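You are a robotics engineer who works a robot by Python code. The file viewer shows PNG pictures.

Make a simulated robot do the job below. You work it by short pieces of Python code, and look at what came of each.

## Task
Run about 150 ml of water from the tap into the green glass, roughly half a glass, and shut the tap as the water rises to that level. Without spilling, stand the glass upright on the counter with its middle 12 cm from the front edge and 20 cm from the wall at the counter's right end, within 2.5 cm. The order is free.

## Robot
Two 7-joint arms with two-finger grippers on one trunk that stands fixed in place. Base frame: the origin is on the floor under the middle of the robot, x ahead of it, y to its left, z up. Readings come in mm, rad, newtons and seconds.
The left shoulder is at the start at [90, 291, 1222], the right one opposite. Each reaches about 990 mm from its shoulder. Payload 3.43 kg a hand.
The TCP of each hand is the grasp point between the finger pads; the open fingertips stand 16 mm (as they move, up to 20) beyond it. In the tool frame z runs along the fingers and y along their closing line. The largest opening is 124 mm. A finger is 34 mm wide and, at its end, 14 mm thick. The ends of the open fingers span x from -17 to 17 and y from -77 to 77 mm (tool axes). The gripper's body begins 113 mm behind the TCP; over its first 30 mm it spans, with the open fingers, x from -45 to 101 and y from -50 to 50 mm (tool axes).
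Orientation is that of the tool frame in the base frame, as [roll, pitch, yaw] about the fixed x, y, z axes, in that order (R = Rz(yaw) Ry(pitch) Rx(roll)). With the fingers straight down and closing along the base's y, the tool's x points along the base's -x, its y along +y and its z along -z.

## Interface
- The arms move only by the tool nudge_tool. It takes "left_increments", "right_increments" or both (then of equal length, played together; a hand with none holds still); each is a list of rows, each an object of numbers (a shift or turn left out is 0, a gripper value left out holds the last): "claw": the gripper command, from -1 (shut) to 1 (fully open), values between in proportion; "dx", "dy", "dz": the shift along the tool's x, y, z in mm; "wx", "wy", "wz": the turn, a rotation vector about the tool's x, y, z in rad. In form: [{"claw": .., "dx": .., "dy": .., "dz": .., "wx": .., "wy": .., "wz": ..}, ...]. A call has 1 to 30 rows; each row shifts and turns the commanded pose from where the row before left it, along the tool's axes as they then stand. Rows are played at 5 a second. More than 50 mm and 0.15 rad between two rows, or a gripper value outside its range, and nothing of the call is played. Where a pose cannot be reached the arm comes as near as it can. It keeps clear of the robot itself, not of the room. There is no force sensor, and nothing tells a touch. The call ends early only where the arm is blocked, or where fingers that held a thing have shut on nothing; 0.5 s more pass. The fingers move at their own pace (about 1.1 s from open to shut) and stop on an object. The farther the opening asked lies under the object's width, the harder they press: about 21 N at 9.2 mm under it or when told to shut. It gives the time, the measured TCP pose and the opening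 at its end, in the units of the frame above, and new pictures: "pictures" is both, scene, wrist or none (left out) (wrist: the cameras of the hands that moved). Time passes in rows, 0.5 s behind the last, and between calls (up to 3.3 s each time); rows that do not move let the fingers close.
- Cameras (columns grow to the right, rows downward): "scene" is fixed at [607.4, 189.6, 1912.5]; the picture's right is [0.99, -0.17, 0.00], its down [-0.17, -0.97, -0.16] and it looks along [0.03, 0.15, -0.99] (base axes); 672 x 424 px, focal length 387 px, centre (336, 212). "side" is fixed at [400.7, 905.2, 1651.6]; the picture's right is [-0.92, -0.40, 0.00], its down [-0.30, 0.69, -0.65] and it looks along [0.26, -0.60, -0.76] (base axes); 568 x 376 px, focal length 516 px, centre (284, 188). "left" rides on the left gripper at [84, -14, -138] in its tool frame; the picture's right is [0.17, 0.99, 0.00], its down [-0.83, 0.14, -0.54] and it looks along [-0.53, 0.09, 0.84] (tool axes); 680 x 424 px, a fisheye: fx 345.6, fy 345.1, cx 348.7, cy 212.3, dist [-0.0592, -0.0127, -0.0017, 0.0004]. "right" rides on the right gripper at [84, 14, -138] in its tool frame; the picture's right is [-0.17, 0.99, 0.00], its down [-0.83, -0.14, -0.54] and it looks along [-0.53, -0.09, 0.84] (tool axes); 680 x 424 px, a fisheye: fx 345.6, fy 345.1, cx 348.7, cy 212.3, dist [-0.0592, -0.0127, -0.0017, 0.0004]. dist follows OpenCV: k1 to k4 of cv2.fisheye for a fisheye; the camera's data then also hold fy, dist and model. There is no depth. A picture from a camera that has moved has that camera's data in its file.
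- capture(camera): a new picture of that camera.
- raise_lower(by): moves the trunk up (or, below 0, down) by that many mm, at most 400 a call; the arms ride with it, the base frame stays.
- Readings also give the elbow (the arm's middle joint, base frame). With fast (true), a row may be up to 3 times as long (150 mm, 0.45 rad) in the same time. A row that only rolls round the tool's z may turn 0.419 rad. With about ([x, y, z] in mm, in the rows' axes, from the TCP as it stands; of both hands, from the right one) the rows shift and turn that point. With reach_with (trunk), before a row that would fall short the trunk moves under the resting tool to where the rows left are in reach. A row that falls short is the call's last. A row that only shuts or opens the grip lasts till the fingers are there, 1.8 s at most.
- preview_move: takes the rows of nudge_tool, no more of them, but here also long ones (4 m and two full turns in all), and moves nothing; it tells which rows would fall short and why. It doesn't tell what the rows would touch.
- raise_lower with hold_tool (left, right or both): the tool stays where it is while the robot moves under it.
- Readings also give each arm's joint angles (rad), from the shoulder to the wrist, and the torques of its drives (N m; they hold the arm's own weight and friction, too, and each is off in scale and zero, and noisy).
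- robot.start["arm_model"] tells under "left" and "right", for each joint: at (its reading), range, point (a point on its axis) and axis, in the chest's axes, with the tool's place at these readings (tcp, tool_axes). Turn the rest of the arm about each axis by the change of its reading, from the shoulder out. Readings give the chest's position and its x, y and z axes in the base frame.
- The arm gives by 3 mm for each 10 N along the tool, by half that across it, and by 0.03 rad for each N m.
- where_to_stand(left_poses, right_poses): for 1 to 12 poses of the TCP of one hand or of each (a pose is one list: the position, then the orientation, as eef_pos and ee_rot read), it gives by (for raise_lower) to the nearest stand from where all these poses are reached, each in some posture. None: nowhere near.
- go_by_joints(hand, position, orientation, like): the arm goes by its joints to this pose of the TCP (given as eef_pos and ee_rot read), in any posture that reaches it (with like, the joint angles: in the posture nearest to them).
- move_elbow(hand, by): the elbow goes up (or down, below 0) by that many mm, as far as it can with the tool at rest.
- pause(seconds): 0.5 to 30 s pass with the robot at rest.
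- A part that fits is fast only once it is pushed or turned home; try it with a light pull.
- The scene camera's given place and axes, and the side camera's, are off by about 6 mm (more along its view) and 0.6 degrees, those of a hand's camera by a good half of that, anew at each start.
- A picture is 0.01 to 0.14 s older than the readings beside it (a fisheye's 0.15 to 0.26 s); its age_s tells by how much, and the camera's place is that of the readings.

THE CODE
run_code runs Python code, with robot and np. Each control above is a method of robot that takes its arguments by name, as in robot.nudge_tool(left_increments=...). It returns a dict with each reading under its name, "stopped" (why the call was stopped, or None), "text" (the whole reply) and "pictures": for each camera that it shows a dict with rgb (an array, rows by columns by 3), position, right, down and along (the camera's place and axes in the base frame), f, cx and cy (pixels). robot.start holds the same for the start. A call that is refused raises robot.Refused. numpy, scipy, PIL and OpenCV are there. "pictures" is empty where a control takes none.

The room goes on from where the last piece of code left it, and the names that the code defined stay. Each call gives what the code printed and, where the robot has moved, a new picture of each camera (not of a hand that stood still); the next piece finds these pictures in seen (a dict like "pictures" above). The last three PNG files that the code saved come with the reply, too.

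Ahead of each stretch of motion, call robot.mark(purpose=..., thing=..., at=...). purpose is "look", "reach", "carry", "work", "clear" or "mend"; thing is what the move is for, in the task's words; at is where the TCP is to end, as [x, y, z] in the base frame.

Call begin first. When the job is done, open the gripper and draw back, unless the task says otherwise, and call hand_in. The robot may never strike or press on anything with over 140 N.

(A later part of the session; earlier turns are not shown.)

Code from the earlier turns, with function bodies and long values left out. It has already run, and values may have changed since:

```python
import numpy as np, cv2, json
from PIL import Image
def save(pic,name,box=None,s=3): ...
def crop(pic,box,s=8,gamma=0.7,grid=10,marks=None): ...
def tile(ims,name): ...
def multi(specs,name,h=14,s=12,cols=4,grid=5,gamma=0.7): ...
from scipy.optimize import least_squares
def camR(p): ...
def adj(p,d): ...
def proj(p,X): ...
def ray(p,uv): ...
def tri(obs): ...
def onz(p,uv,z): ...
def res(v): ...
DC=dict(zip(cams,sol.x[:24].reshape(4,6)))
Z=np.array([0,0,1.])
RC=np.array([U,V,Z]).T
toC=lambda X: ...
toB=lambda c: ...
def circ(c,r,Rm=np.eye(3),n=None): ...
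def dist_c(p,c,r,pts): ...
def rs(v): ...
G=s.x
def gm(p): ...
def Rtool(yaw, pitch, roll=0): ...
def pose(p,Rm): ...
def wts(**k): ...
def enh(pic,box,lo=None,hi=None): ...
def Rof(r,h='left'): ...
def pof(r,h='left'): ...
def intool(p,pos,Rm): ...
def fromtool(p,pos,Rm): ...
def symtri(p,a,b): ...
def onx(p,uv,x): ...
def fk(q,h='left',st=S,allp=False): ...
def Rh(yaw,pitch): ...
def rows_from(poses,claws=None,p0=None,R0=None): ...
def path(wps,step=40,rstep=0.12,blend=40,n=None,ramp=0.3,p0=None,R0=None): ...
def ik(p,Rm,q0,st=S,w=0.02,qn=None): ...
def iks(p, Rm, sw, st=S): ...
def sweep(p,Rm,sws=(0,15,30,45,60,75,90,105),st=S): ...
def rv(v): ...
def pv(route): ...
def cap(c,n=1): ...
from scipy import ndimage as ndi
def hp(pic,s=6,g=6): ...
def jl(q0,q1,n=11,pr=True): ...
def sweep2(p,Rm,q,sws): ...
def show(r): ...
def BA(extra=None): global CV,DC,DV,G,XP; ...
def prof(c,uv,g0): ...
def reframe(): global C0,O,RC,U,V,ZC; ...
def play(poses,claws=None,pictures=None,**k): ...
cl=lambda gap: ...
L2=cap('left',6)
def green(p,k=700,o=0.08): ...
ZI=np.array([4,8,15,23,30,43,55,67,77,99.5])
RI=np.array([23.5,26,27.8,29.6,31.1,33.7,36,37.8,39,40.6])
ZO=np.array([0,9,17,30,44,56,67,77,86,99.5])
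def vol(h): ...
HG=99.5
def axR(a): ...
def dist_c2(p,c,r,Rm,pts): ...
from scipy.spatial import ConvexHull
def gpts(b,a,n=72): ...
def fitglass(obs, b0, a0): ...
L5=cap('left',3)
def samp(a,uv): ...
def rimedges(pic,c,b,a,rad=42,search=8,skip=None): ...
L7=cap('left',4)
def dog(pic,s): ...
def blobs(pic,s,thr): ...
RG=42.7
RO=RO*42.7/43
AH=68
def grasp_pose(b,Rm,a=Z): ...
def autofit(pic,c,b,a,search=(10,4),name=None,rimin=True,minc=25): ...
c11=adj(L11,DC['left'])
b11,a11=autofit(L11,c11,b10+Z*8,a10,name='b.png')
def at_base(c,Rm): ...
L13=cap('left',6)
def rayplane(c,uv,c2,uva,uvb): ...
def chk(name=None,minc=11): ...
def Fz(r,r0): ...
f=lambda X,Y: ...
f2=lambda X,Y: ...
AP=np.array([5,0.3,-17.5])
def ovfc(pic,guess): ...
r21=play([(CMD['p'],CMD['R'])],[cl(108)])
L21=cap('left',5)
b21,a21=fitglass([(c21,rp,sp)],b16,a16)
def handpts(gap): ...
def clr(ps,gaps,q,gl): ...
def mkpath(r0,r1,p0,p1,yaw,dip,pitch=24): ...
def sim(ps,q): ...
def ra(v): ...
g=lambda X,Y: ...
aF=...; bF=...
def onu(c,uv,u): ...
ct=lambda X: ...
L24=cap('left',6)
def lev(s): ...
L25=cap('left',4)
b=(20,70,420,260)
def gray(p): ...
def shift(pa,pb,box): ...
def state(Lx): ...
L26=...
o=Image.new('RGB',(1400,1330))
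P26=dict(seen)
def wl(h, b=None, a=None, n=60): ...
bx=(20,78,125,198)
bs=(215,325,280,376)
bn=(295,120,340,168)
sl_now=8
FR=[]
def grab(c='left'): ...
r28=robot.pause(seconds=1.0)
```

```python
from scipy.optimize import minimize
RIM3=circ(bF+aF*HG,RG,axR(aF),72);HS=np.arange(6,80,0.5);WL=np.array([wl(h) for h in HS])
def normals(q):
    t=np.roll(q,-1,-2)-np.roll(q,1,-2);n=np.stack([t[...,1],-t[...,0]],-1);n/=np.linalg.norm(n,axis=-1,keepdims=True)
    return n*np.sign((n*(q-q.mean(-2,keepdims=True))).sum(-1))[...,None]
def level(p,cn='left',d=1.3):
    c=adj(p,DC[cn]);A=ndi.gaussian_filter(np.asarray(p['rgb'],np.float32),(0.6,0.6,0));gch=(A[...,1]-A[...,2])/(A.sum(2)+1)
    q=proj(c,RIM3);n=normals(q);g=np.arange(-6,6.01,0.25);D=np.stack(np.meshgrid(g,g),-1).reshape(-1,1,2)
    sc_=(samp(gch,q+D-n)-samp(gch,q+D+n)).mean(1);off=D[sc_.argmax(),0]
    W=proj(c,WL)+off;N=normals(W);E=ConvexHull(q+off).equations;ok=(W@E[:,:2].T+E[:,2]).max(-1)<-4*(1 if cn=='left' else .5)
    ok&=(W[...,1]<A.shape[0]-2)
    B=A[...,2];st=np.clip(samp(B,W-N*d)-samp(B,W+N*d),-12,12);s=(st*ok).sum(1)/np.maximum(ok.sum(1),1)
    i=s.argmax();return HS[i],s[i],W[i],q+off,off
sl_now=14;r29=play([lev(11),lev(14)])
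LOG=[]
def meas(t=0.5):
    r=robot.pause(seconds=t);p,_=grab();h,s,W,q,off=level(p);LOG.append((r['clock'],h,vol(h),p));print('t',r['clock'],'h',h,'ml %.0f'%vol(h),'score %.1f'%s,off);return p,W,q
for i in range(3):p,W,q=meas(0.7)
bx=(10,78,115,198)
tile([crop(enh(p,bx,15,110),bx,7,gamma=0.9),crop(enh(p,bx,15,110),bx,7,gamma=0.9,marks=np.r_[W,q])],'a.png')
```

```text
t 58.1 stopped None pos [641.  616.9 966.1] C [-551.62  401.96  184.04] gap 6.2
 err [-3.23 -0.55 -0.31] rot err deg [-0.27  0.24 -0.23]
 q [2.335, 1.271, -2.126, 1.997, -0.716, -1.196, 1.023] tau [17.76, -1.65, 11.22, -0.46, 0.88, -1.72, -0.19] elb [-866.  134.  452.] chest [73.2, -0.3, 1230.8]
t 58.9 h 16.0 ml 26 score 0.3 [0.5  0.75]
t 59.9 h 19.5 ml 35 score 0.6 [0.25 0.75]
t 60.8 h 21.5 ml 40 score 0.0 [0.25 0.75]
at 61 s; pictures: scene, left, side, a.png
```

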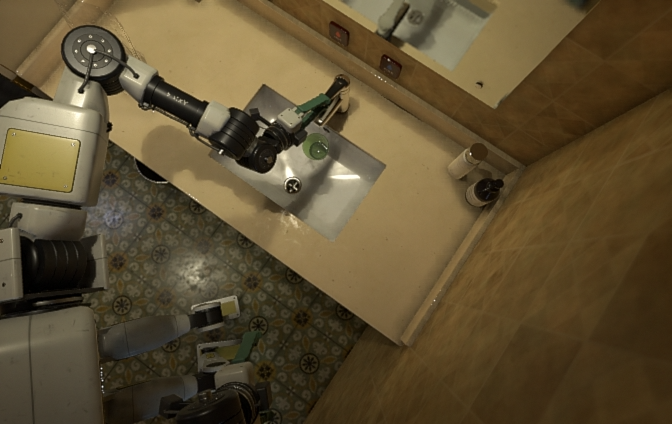

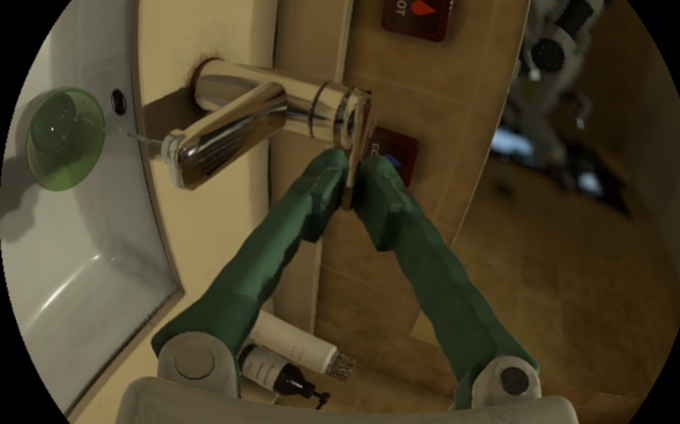

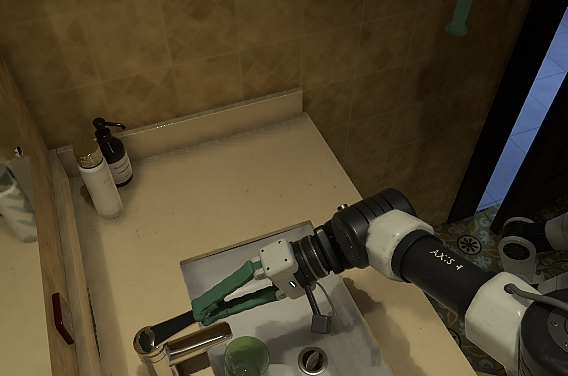

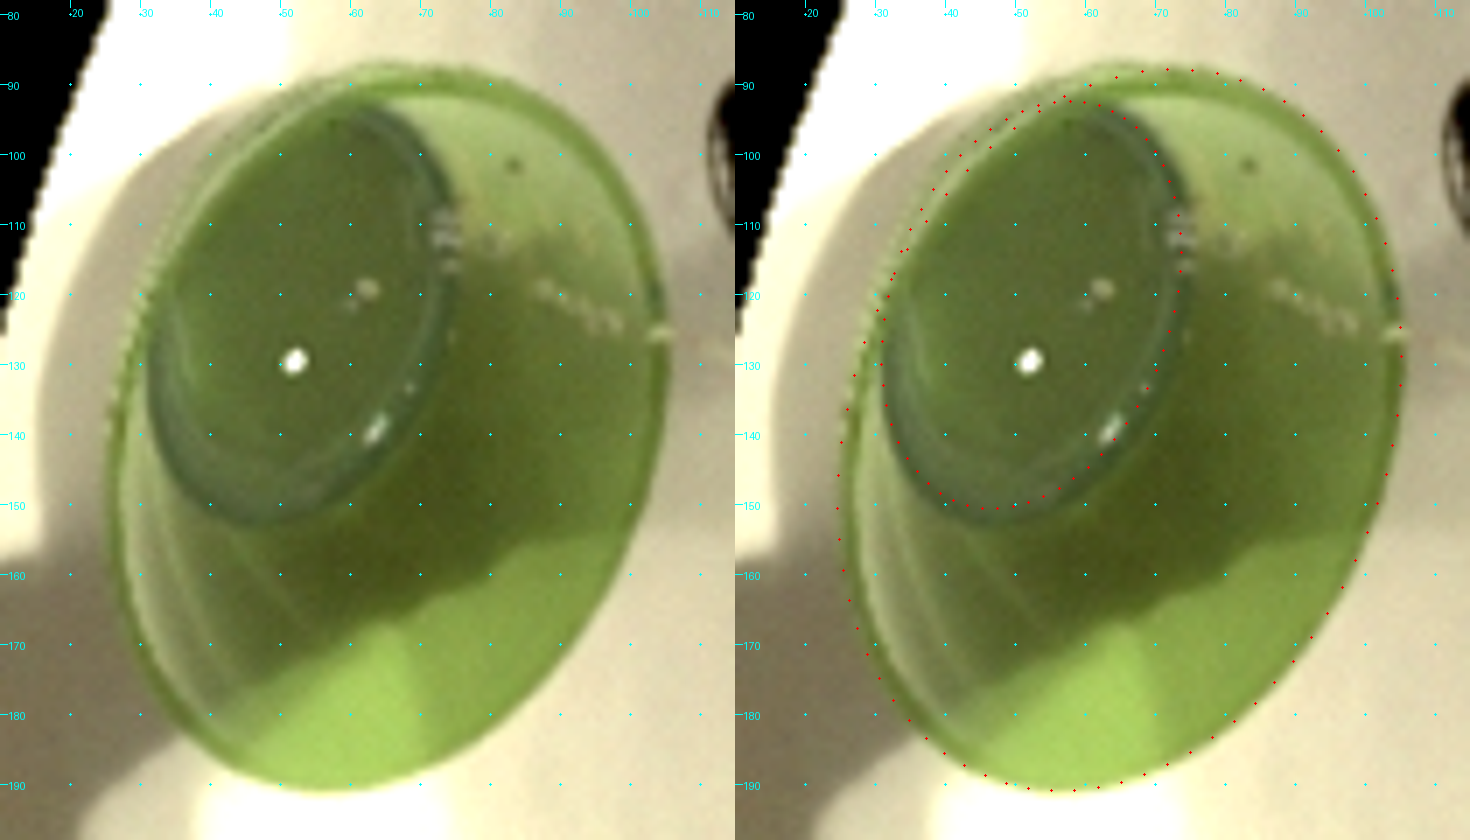

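```python
P29=dict(seen)
def level(p,cn='left',d=1.2):
    c=adj(p,DC[cn]);A=ndi.gaussian_filter(np.asarray(p['rgb'],np.float32),(0.6,0.6,0));gch=(A[...,1]-A[...,2])/(A.sum(2)+1)
    q=proj(c,RIM3);n=normals(q);g=np.arange(-3,3.01,0.25);D=np.stack(np.meshgrid(g,g),-1).reshape(-1,1,2)
    use=(n[:,0]+n[:,1]>-0.9) if cn=='left' else (q[:,1]<A.shape[0]-14)
    sc_=(samp(gch,q+D-n)-samp(gch,q+D+n))[:,use].mean(1);off=D[sc_.argmax(),0]
    W=proj(c,WL)+off;N=normals(W);E=ConvexHull(q+off).equations;ok=(W@E[:,:2].T+E[:,2]).max(-1)<-4*(1 if cn=='left' else .5)
    ok&=(W[...,1]<A.shape[0]-2)
    B=np.log((A[...,2]+5)/(A[...,0]+5));st=np.clip(samp(B,W-N*d)-samp(B,W+N*d),-.3,.3);s=(st*ok).sum(1)/np.maximum(ok.sum(1),1)
    i=s.argmax();return HS[i],s[i]*100,W[i],q+off,off
for t,_,_,p in LOG:
    h,s,W,q,off=level(p);print(t,h,round(vol(h)),round(s,1),off)
h,s,W,q,off=level(P29['left']);print('left',h,round(vol(h)),s)
hs,s,Ws,qs_,off=level(P29['side'],'side',0.9);print('side',hs,round(vol(hs)),s,off)
hn,s,Wn,qn_,off=level(P29['scene'],'scene',0.8);print('scene',hn,round(vol(hn)),s,off)
c=adj(P29['left'],DC['left']);W54=proj(c,wl(54.3))
tile([crop(enh(P29['left'],bx,15,110),bx,8,gamma=0.9,marks=np.r_[W,q,W54]),crop(P29['side'],bs,12,grid=5,marks=np.r_[Ws[::2],qs_[::2]])],'a.png')
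```

```text
58.9 24.5 49 7.6 [0.25 0.75]
59.9 25.5 51 7.8 [0.25 0.75]
60.8 27.5 57 8.1 [0.25 0.75]
left 28.0 59 7.215278148651123
side 26.0 53 5.850887757081251 [0.   0.25]
scene 16.5 27 6.81779044015067 [ 0.25 -0.25]
at 61 s; pictures: a.png
```

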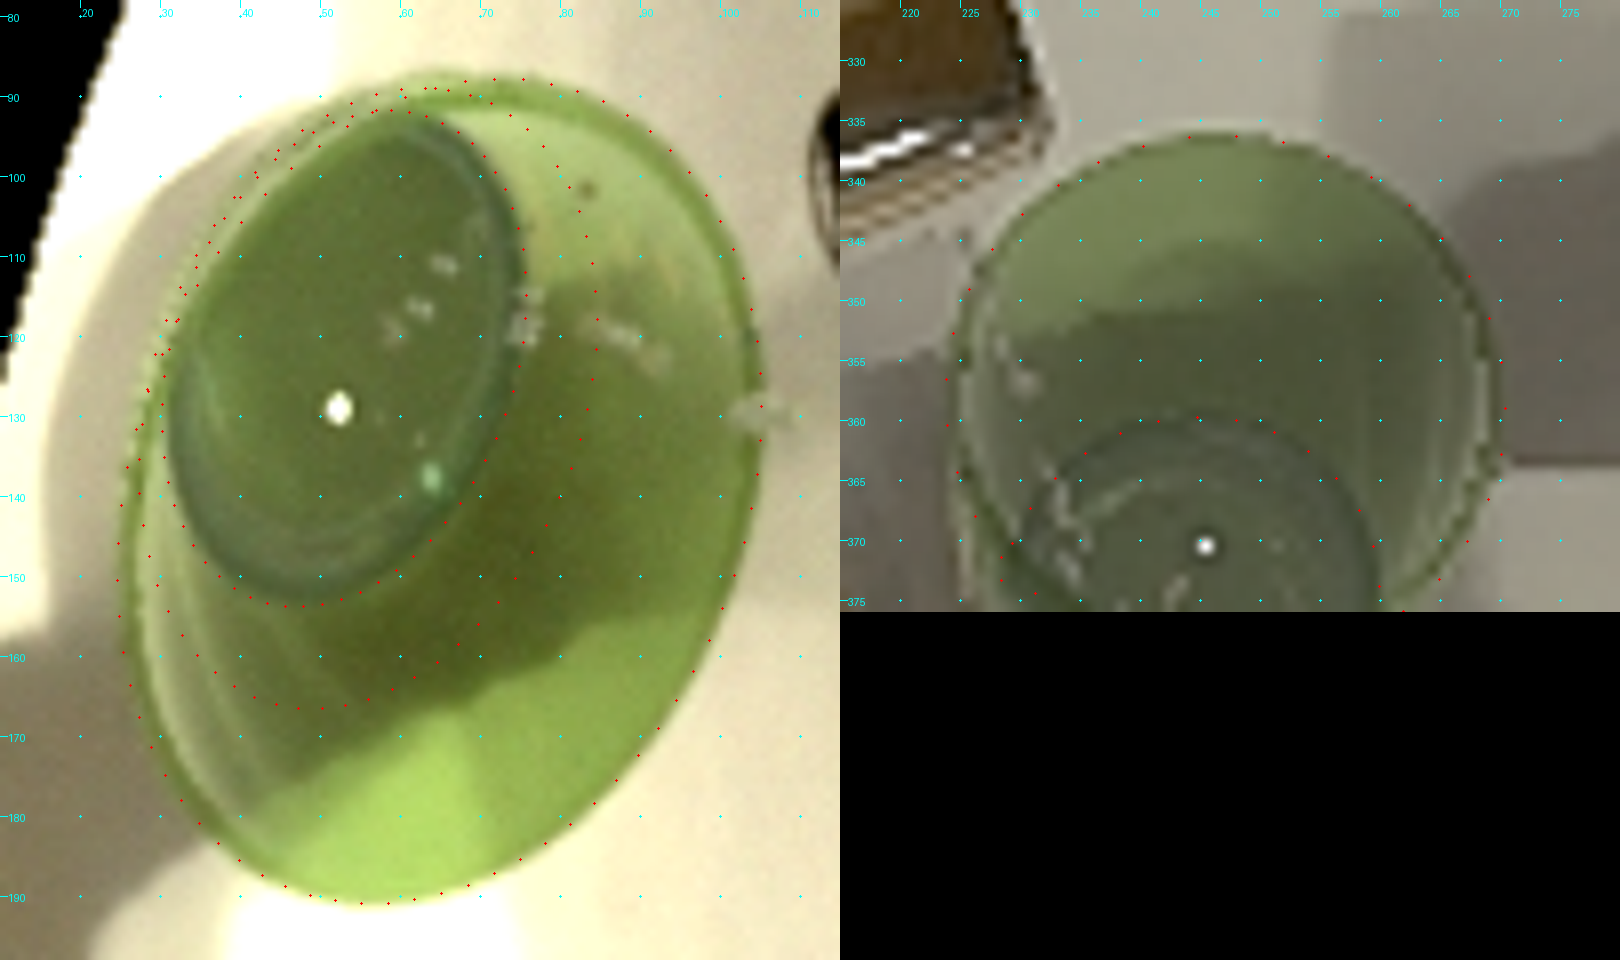

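```python
def regcam(p,cn):
    # turn the camera a little so that the rim fits
    c=adj(p,DC[cn]);A=ndi.gaussian_filter(np.asarray(p['rgb'],np.float32),(0.5,0.5,0));q=proj(c,RIM3);n=normals(q);s=np.arange(-3,3.01,0.1);pts=[]
    for qi,ni in zip(q,n):
        if cn=='left' and ni[0]+ni[1]<-0.9:continue
        if cn=='side' and qi[1]>360:continue
        v=samp(A[...,2],qi+s[:,None]*ni);k=ndi.gaussian_filter1d(np.gradient(v),4).argmax();pts.append(qi+ni*s[k])
    f=lambda v:np.r_[dist_c2(adj(c,[0,0,0,v[0]/300,v[1]/300,0]),bF+aF*HG,RG+v[2],axR(aF),pts)]
    so=least_squares(f,[0.01,0.01,0.01],loss='soft_l1',f_scale=.3);return adj(c,[0,0,0,so.x[0]/300,so.x[1]/300,0]),so.x
def disc(p,cn,h0):
    c,x=regcam(p,cn);A=ndi.gaussian_filter(np.asarray(p['rgb'],np.float32),(0.7,0.7,0));B=np.log((A[...,2]+5)/(A[...,0]+5))
    W=proj(c,wl(h0,n=90));N=normals(W);E=ConvexHull(proj(c,RIM3)).equations;s=np.arange(-3,3.01,0.1);pts=[]
    for w,n in zip(W,N):
        if (E[:,:2]@w+E[:,2]).max()>(-3.5 if cn=='left' else -2) or w[1]>A.shape[0]-3:continue
        k=ndi.gaussian_filter1d(np.gradient(samp(B,w+s[:,None]*n)),5).argmin()
        if 0<k<len(s)-1:pts.append(w+n*s[k])
    def f(v):
        cen=wl(v[0]).mean(0);return dist_c2(c,cen,v[1],np.eye(3),pts)
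    so=least_squares(f,[h0,np.interp(h0,ZI,RI)],loss='soft_l1',f_scale=.4);return so.x,x,pts,c
for t,_,_,p in LOG+[(61,0,0,P29['left'])]:
    h0=level(p)[0];v,x,pts,c=disc(p,'left',h0);print(t,h0,v,'model r %.1f'%np.interp(v[0],ZI,RI),x,len(pts))
v,x,pts,c=disc(P29['side'],'side',26);print('side',v,x,len(pts))
ims=[]
for p in (L24,FR[0],FR[-1]):
    c,x=regcam(p,'left');ims.append(crop(enh(p,(25,85,90,160),15,110),(25,85,90,160),8,gamma=0.9,marks=proj(c,circ(bF+aF*4,23.5,axR(aF),40))))
tile(ims,'a.png');ims=[]
for t,_,_,p in LOG:
    c,x=regcam(p,'left');ims.append(crop(enh(p,(20,85,85,160),15,110),(20,85,85,160),8,gamma=0.9,marks=proj(c,wl(20,n=30))))
tile(ims,'b.png')
```

```text
58.9 24.5 [22.48 29.7 ] model r 29.5 [ 1.23 -0.53  0.15] 56
59.9 25.5 [28.09 29.28] model r 30.7 [ 1.16 -0.5   0.14] 54
60.8 27.5 [26.53 30.47] model r 30.4 [ 1.19 -0.49  0.12] 56
61 28.0 [26.02 30.92] model r 30.2 [ 1.2  -0.39  0.17] 57
side [20.97 32.17] [-0.23  0.11 -0.74] 38
at 61 s; pictures: a.png, b.png
```

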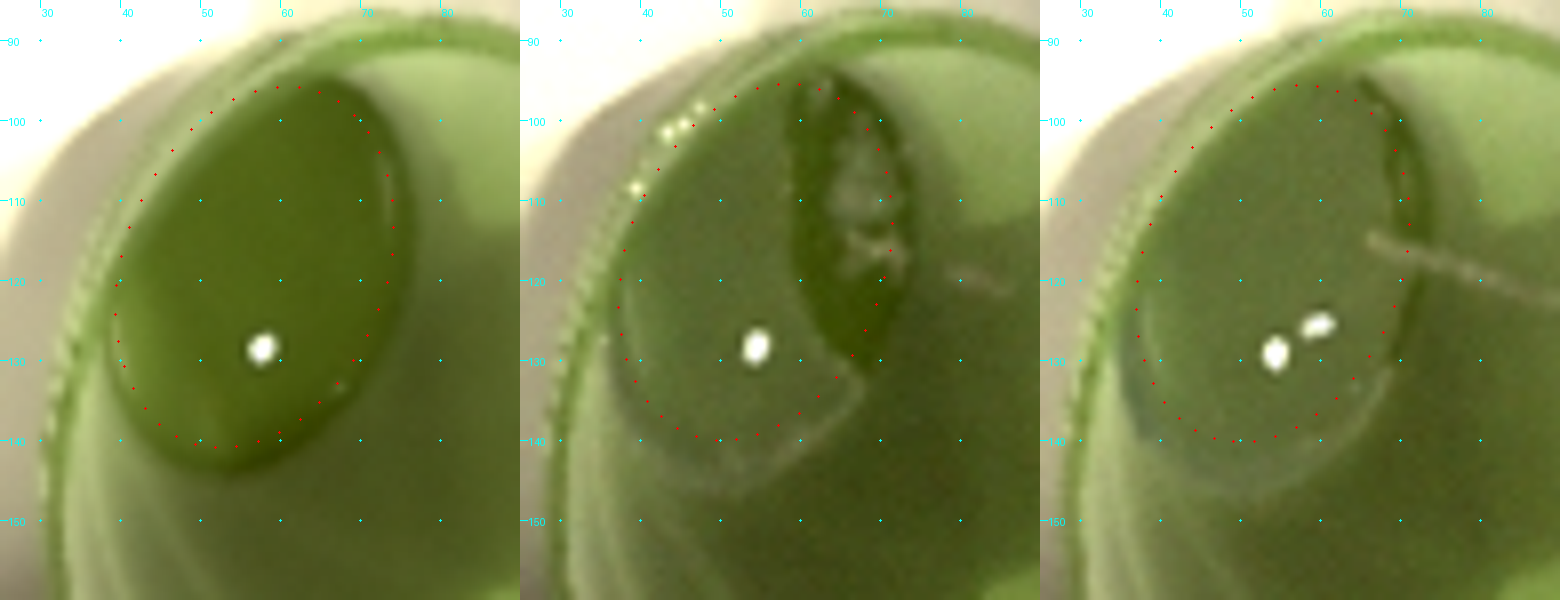

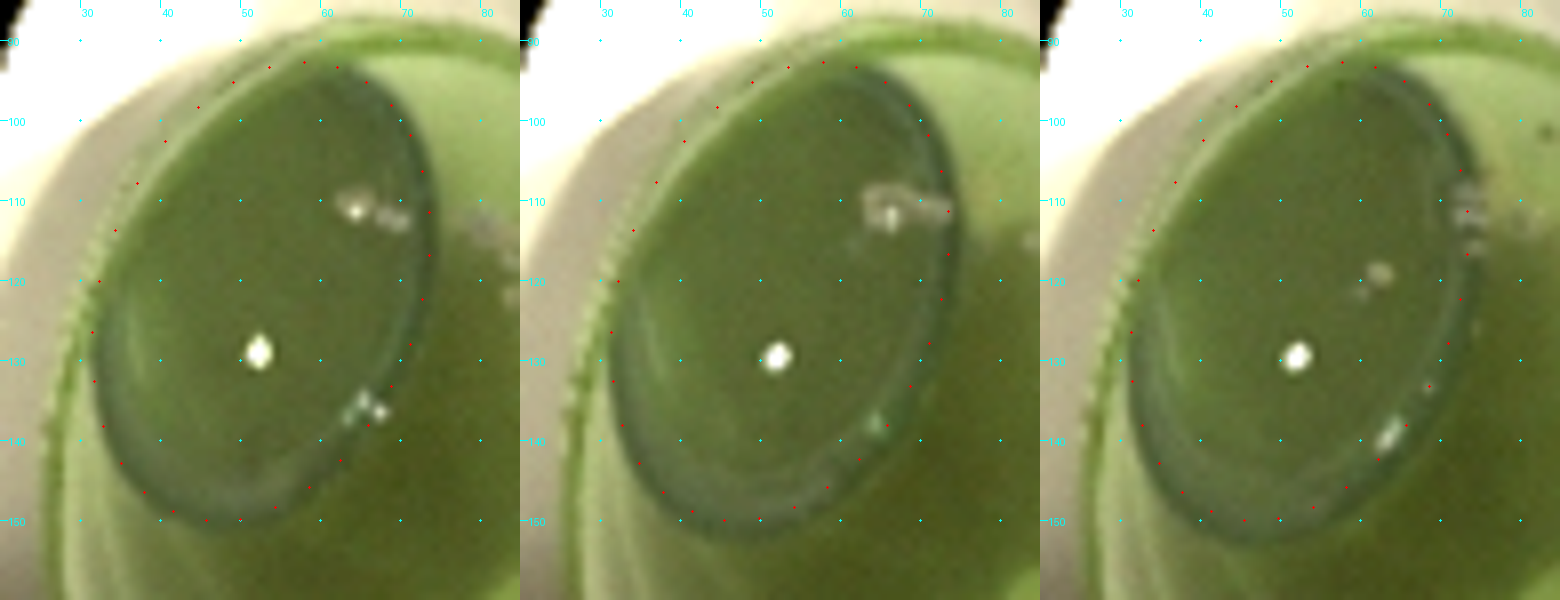

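```python
def disc1(p,cn,h0,sel=None,sr=3):
    c,x=regcam(p,cn);A=ndi.gaussian_filter(np.asarray(p['rgb'],np.float32),(0.7,0.7,0));B=np.log((A[...,2]+5)/(A[...,0]+5))
    W3=wl(h0,n=90);W=proj(c,W3);N=normals(W);E=ConvexHull(proj(c,RIM3)).equations;s=np.arange(-sr,sr+.01,0.1);pts=[];rel=(W3-W3.mean(0))@RC
    for w,n,e in zip(W,N,rel):
        if (E[:,:2]@w+E[:,2]).max()>(-3.5 if cn=='left' else -2) or w[1]>A.shape[0]-3:continue
        if sel and not sel(e):continue
        k=ndi.gaussian_filter1d(np.gradient(samp(B,w+s[:,None]*n)),5).argmin()
        if 0<k<len(s)-1:pts.append(w+n*s[k])
    def f(v):
        w=wl(v[0]);cen=w.mean(0);return dist_c2(c,cen,np.linalg.norm(w-cen,axis=1).mean(),np.eye(3),pts)
    return least_squares(f,[h0],loss='soft_l1',f_scale=.4).x[0]
for t,p in zip((52.05,52.2,52.35,53.65,53.8,53.95),FR):
    h=disc1(p,'left',15,sel=lambda e:e[1]<3);print(t,round(h,1),round(vol(h),1))
for t,_,_,p in LOG+[(61,0,0,P29['left'])]:
    h=disc1(p,'left',25);h2=disc1(p,'left',25,sel=lambda e:e[1]<3);h3=disc1(p,'left',25,sel=lambda e:e[1]>3);print(t,round(h,1),round(vol(h),1),round(h2,1),round(h3,1))
for n,p in (('26',L26),('P26',P26['left']),('FR0',FR[0]),('FR5',FR[-1]),('29',P29['left'])):print(n,end='');state(p)
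# side views of the empty glass with candidate floor circles
ims=[]
for p,c,b_,a_,bb_ in ((L2,CV['L2'],np.array([G[0],G[1],G[7]]),Z,(295,55,420,160)),(L13,CV['L13'],None,None,(290,45,425,160))):
    if b_ is None:
        M=camR(c)@camR(c11).T;b_=c['position']+M@(b11-c11['position']);a_=M@a11
    ims.append(crop(enh(p,bb_),bb_,6,gamma=0.7,marks=np.r_[proj(c,circ(b_+a_*4,23.5,axR(a_),24)),proj(c,circ(b_+a_*12,27,axR(a_),48))]))
tile(ims,'a.png')
bb_=(290,45,425,160);tile([crop(hp(L13,8,14),bb_,6,gamma=1),crop(hp(L21,8,14),bb_,6,gamma=1)],'b.png')
bb_=(280,90,400,200);tile([crop(enh(L5,bb_,20,90),bb_,7,gamma=1),crop(enh(L7,bb_,10,70),bb_,7,gamma=1)],'c.png')
```

```text
52.05 13.6 20.2
52.2 14.9 23.4
52.35 15.0 23.7
53.65 14.6 22.6
53.8 14.6 22.6
53.95 14.8 23.1
58.9 22.7 43.4 22.2 23.0
59.9 24.7 49.1 25.0 24.4
60.8 26.2 53.2 26.4 26.0
61 26.7 54.7 27.1 26.0
26  shift spout [-5.19 -1.22] ovf [-2.39 -0.93] wall [-2.91 -0.3 ]
P26  shift spout [-5.95 -1.23] ovf [-2.78 -1.  ] wall [-3.4  -0.35]
FR0  shift spout [-9.16 -1.45] ovf [-4.23 -0.83] wall [-5.32 -0.64]
FR5  shift spout [-9.71 -1.44] ovf [-4.52 -0.79] wall [-5.85 -0.69]
29  shift spout [-19.21  -1.73] ovf [-9.32 -0.49] wall [-11.77  -1.43]
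at 61 s; pictures: a.png, b.png, c.png
```

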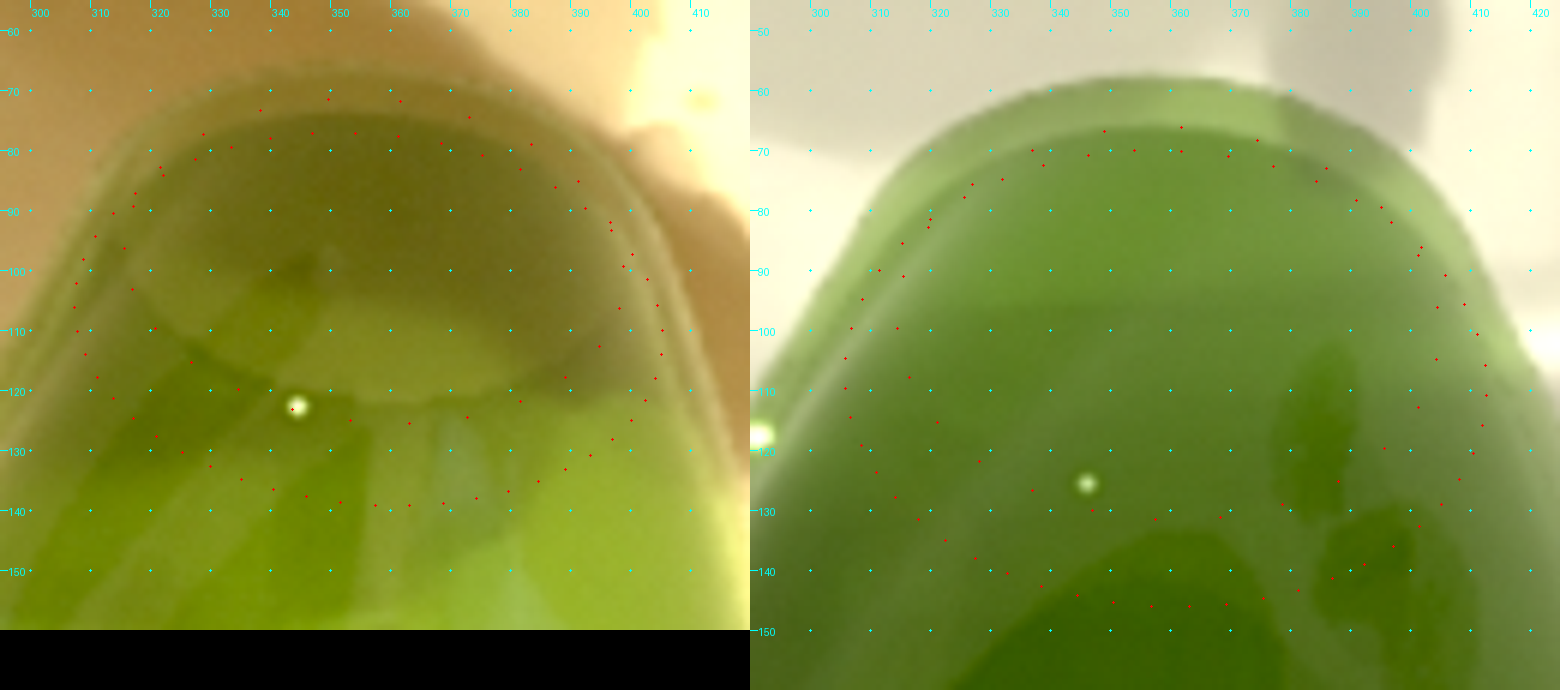

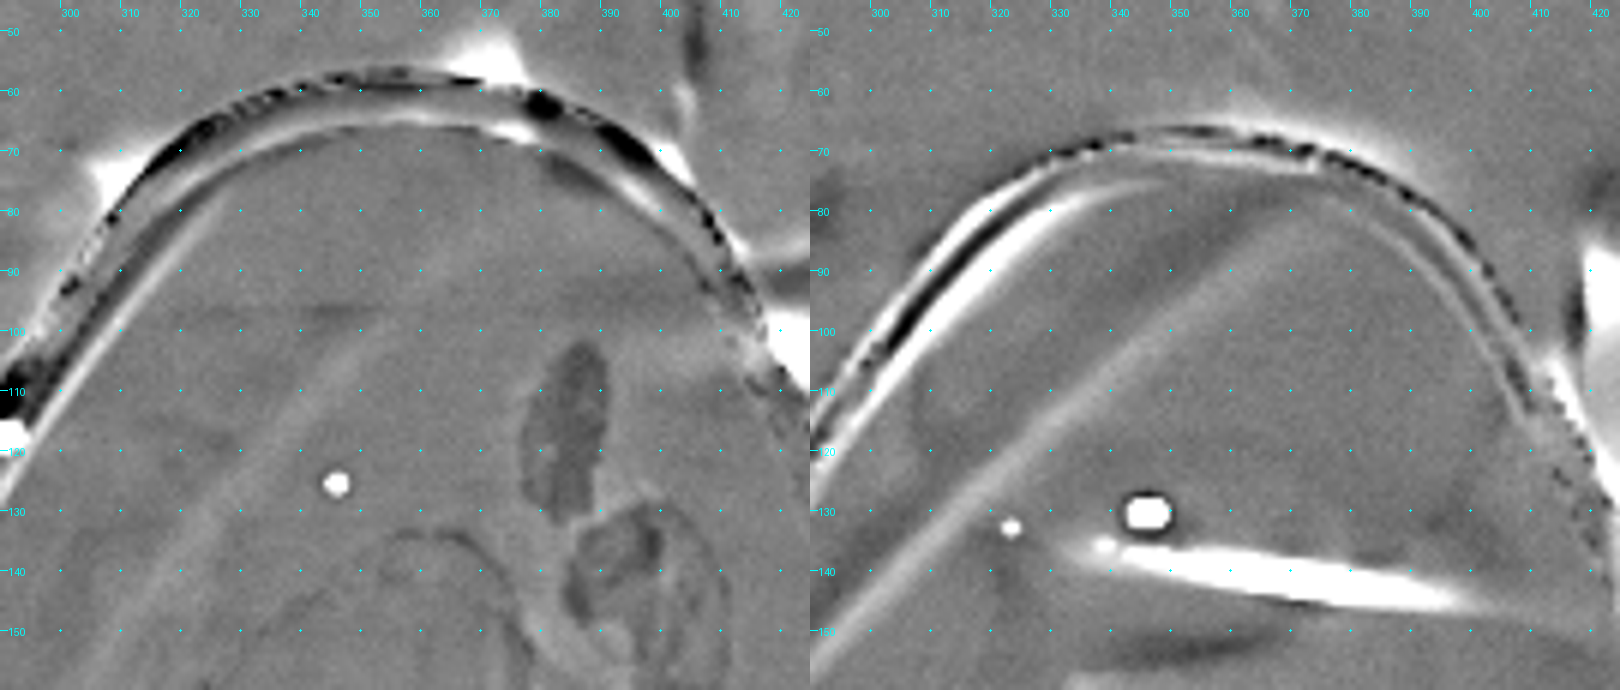

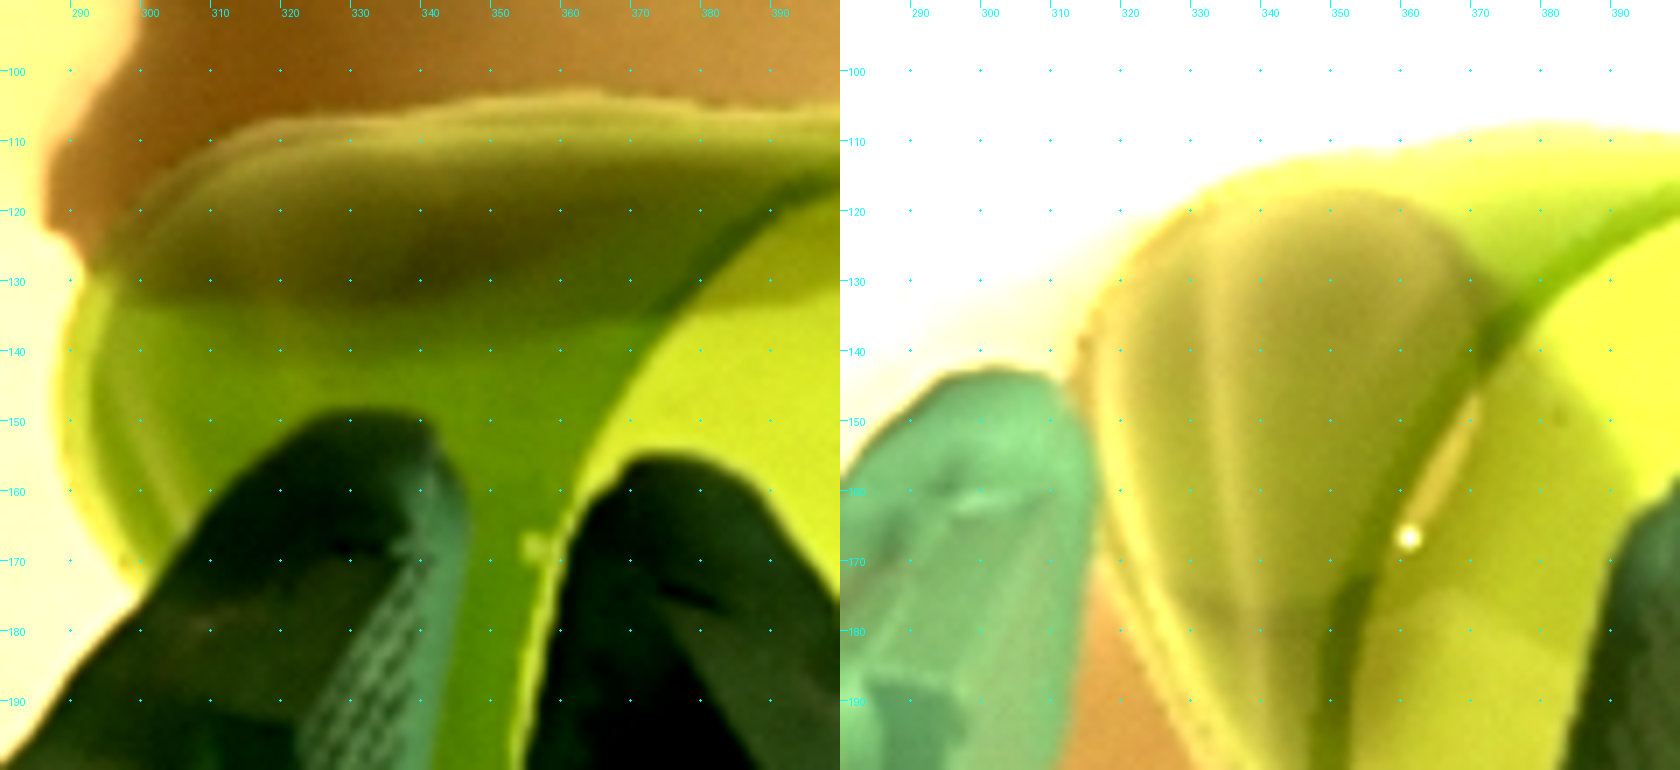

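```python
ml=lambda h:(vol(h)-15)*0.987
D=[(58.9,ml(22.7)),(59.9,ml(24.7)),(60.8,ml(26.2))];LOG2=[];dt=0.5
try:
    while True:
        r=robot.pause(seconds=dt);p,_=grab();h0=level(p)[0];h=disc1(p,'left',h0);t=r['clock']
        D.append((t,ml(h)));LOG2.append((t,h,p));A=np.array(D[-9:])
        k=np.median([(A[j,1]-A[i,1])/(A[j,0]-A[i,0]) for i in range(len(A)) for j in range(i+1,len(A))]);now=np.median(A[-4:,1]+k*(t-A[-4:,0]))
        left=(150-now)/max(k,3)-0.7
        print('t %.1f h0 %.1f h %.1f ml %.0f fit %.0f rate %.2f left %.1f'%(t,h0,h,ml(h),now,k,left))
        if left<0.4 or t>88:break
        dt=float(np.clip(left-0.25,0.5,1.8 if left>5 else 1.0))
finally:
    robot.mark(purpose='work',thing="the tap's lever, to shut the tap",at=[float(x) for x in lev(0)[0]])
    r30=play([lev(5),lev(-3),lev(-7)])
L30=cap('left',4);state(L30)
h0,s,W,q,off=level(L30);h=disc1(L30,'left',h0);print('final',h0,h,ml(h))
bx=(15,78,120,198);crop(enh(L30,bx,15,110),bx,8,gamma=0.9,marks=np.r_[W[::2],q[::2]]).save('a.png')
b=(20,70,420,260);o=Image.new('RGB',(1400,1330));o.paste(crop(L24,b,3.5,gamma=0.6,grid=20),(0,0));o.paste(crop(L30,b,3.5,gamma=0.6,grid=20),(0,665));o.save('b.png')
```

```text
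t 65.1 h0 36.0 h 35.4 ml 66 fit 64 rate 5.76 left 14.3
t 67.2 h0 39.5 h 38.6 ml 76 fit 76 rate 5.80 left 12.1
t 69.3 h0 43.0 h 42.4 ml 89 fit 89 rate 5.87 left 9.7
t 71.5 h0 46.0 h 44.6 ml 97 fit 101 rate 5.62 left 8.0
t 73.6 h0 49.5 h 48.9 ml 113 fit 113 rate 5.72 left 5.8
t 75.7 h0 52.5 h 51.6 ml 123 fit 124 rate 5.67 left 3.9
t 77.0 h0 55.0 h 54.0 ml 132 fit 131 rate 5.72 left 2.6
t 78.3 h0 57.0 h 56.2 ml 141 fit 140 rate 5.77 left 1.1
t 79.4 h0 59.0 h 58.1 ml 149 fit 147 rate 5.83 left -0.2
t 80.5 stopped None pos [639.2 612.1 953.8] C [-549.51  397.29  171.74] gap 6.8
 err [1.27 0.98 6.35] rot err deg [-1.01  0.38 -0.35]
 q [2.318, 1.262, -2.171, 1.998, -0.602, -1.236, 0.965] tau [8.27, -1.52, 4.43, 4.92, -0.38, 1.91, 0.09] elb [-863.  140.  448.] chest [72.0, -0.7, 1232.3]
  shift spout [-0.14 -0.18] ovf [-1.77 -0.25] wall [-1.92  0.18]
final 59.0 58.33376920076934 150.0772438470931
at 81 s; pictures: scene, left, side, a.png, b.png
```

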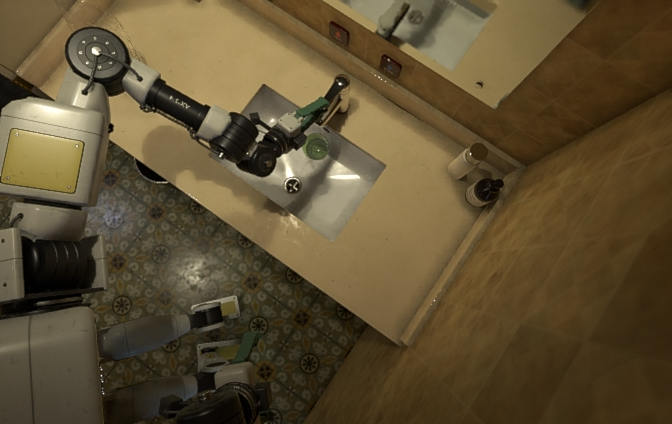

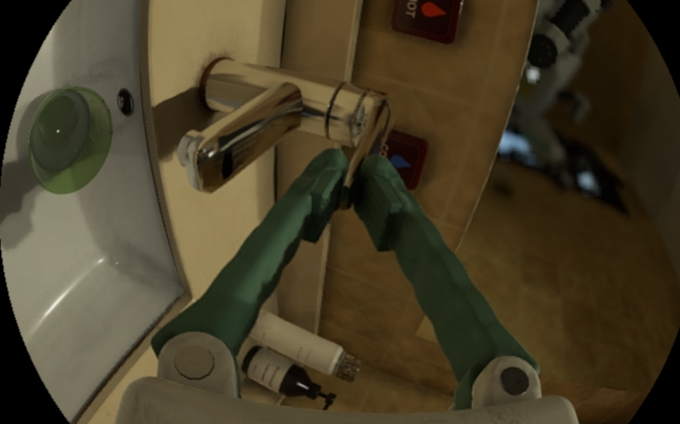

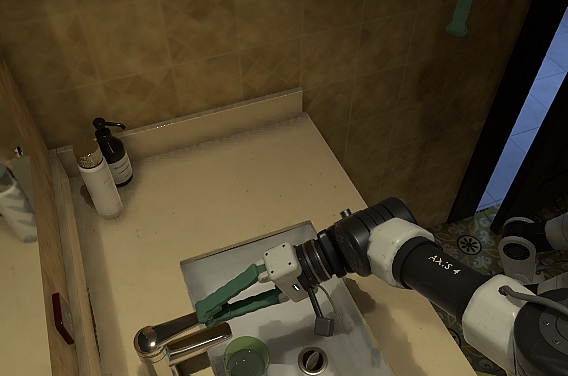

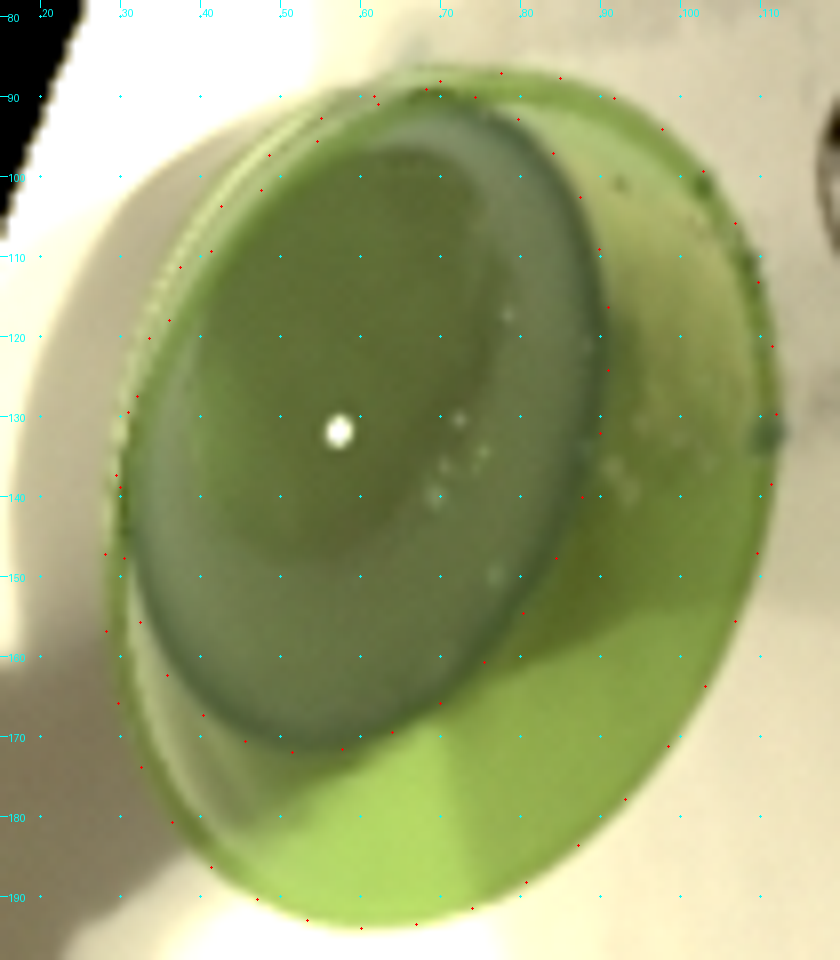

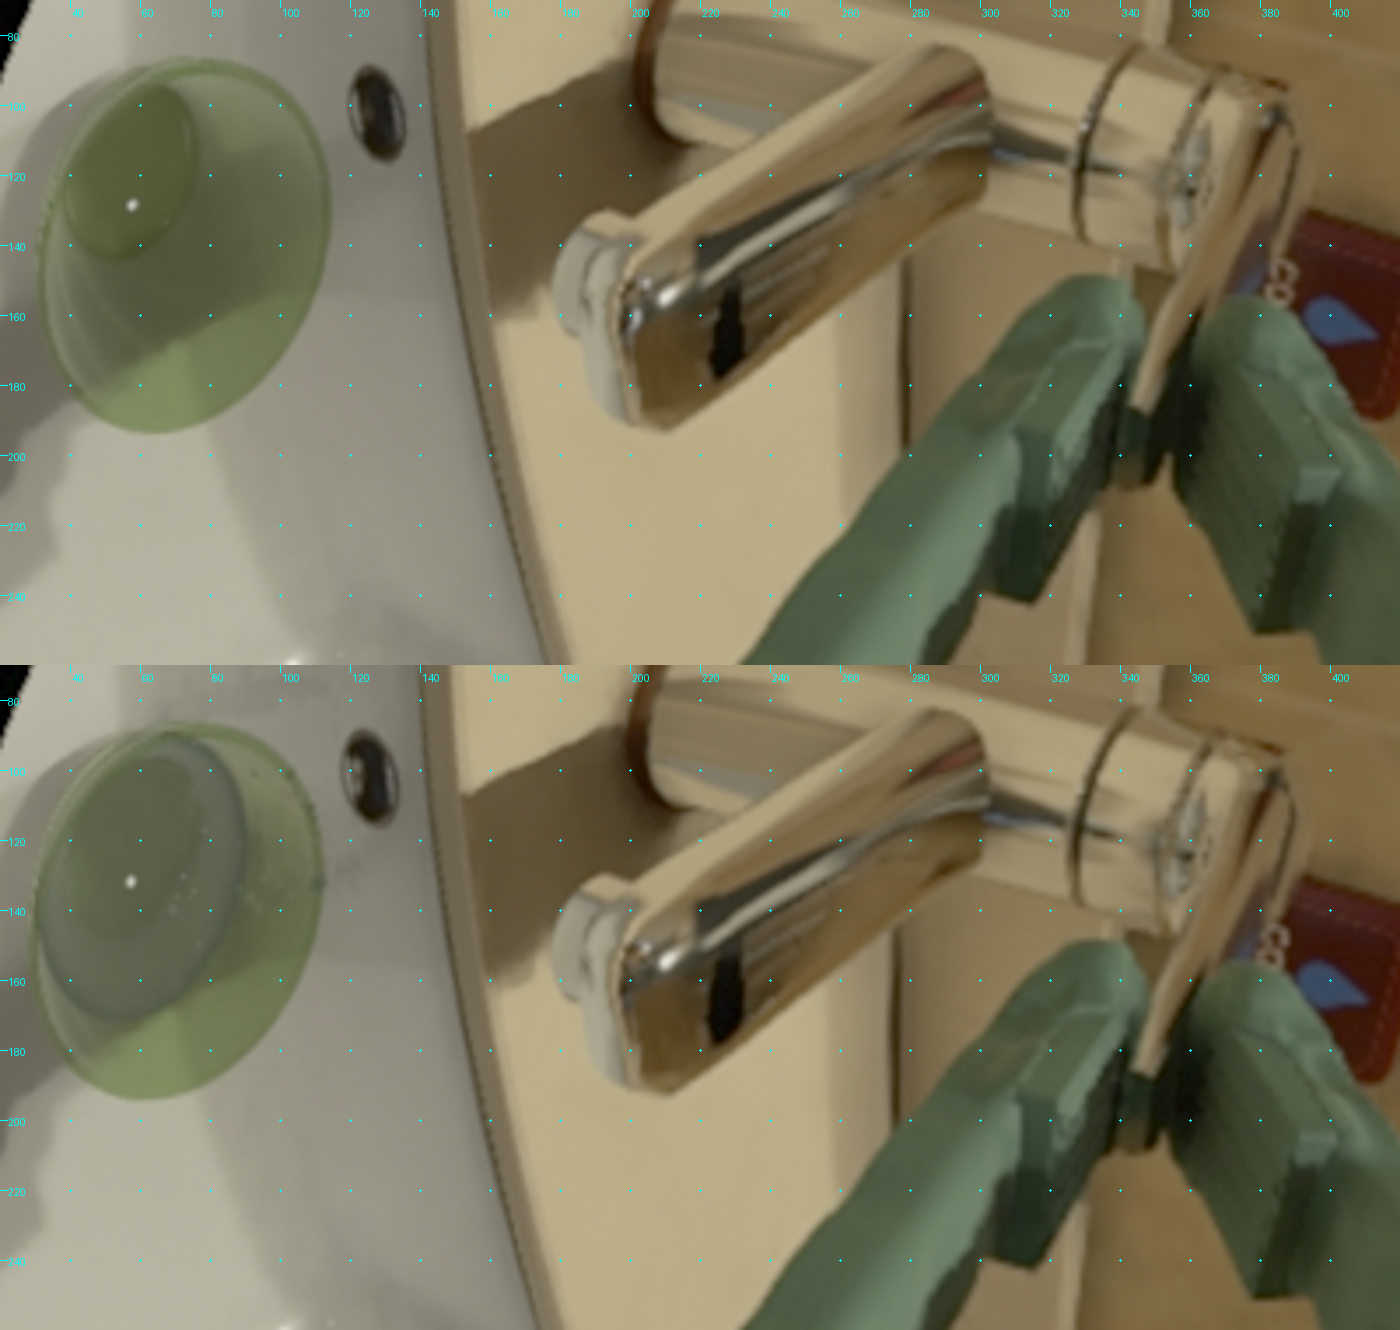

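```python
print(AP,AH,toC(bF),aF@RC,toC(b21),a21@RC)
Rb=Rh(43.5,59.5)
pg1=grasp_pose(bF,Rb,aF);pg2=grasp_pose(b21,Rb,a21)
print(pg1,toC(pg1));print(pg2,toC(pg2))
print({k:v for k,v in r21.items() if k.startswith('left_') })
print(ZO,RO)
S=cap('side',4);Sc=cap('scene',4);L=cap('left',4)
tile([crop(S,(0,0,568,376),1.6,grid=0),crop(L,(0,0,680,424),1.4,grid=0)],'a.png')
crop(Sc,(0,0,672,424),2,grid=0).save('b.png')
```

```text
[  5.    0.3 -17.5] 68 [-545.34  366.62 -139.46] [-0.01 -0.15  0.99] [-547.92  367.59 -139.52] [-0.   -0.16  0.99]
[622.59 589.12 697.24] [-545.06  369.29  -84.82]
[621.6  591.28 697.16] [-547.28  370.12  -84.9 ]
{'left_eef_pos': [622.4, 593.5, 699.7], 'left_ee_rot': [3.138, 0.539, -2.379], 'left_finger_gap': 108.5, 'left_joint angles': [1.834, 1.014, -1.899, 1.454, -0.754, -0.586, 2.693], 'left_joint torques': [20.22, 6.41, 8.52, 1.05, 0.38, -0.69, 0.09], 'left_elbow': [305.6, 601.8, 1146.3]}
[ 0.   9.  17.  30.  44.  56.  67.  77.  86.  99.5] [25.42 29.   30.78 33.46 36.15 38.43 40.12 41.21 42.   42.7 ]
at 83 s; pictures: a.png, b.png
```

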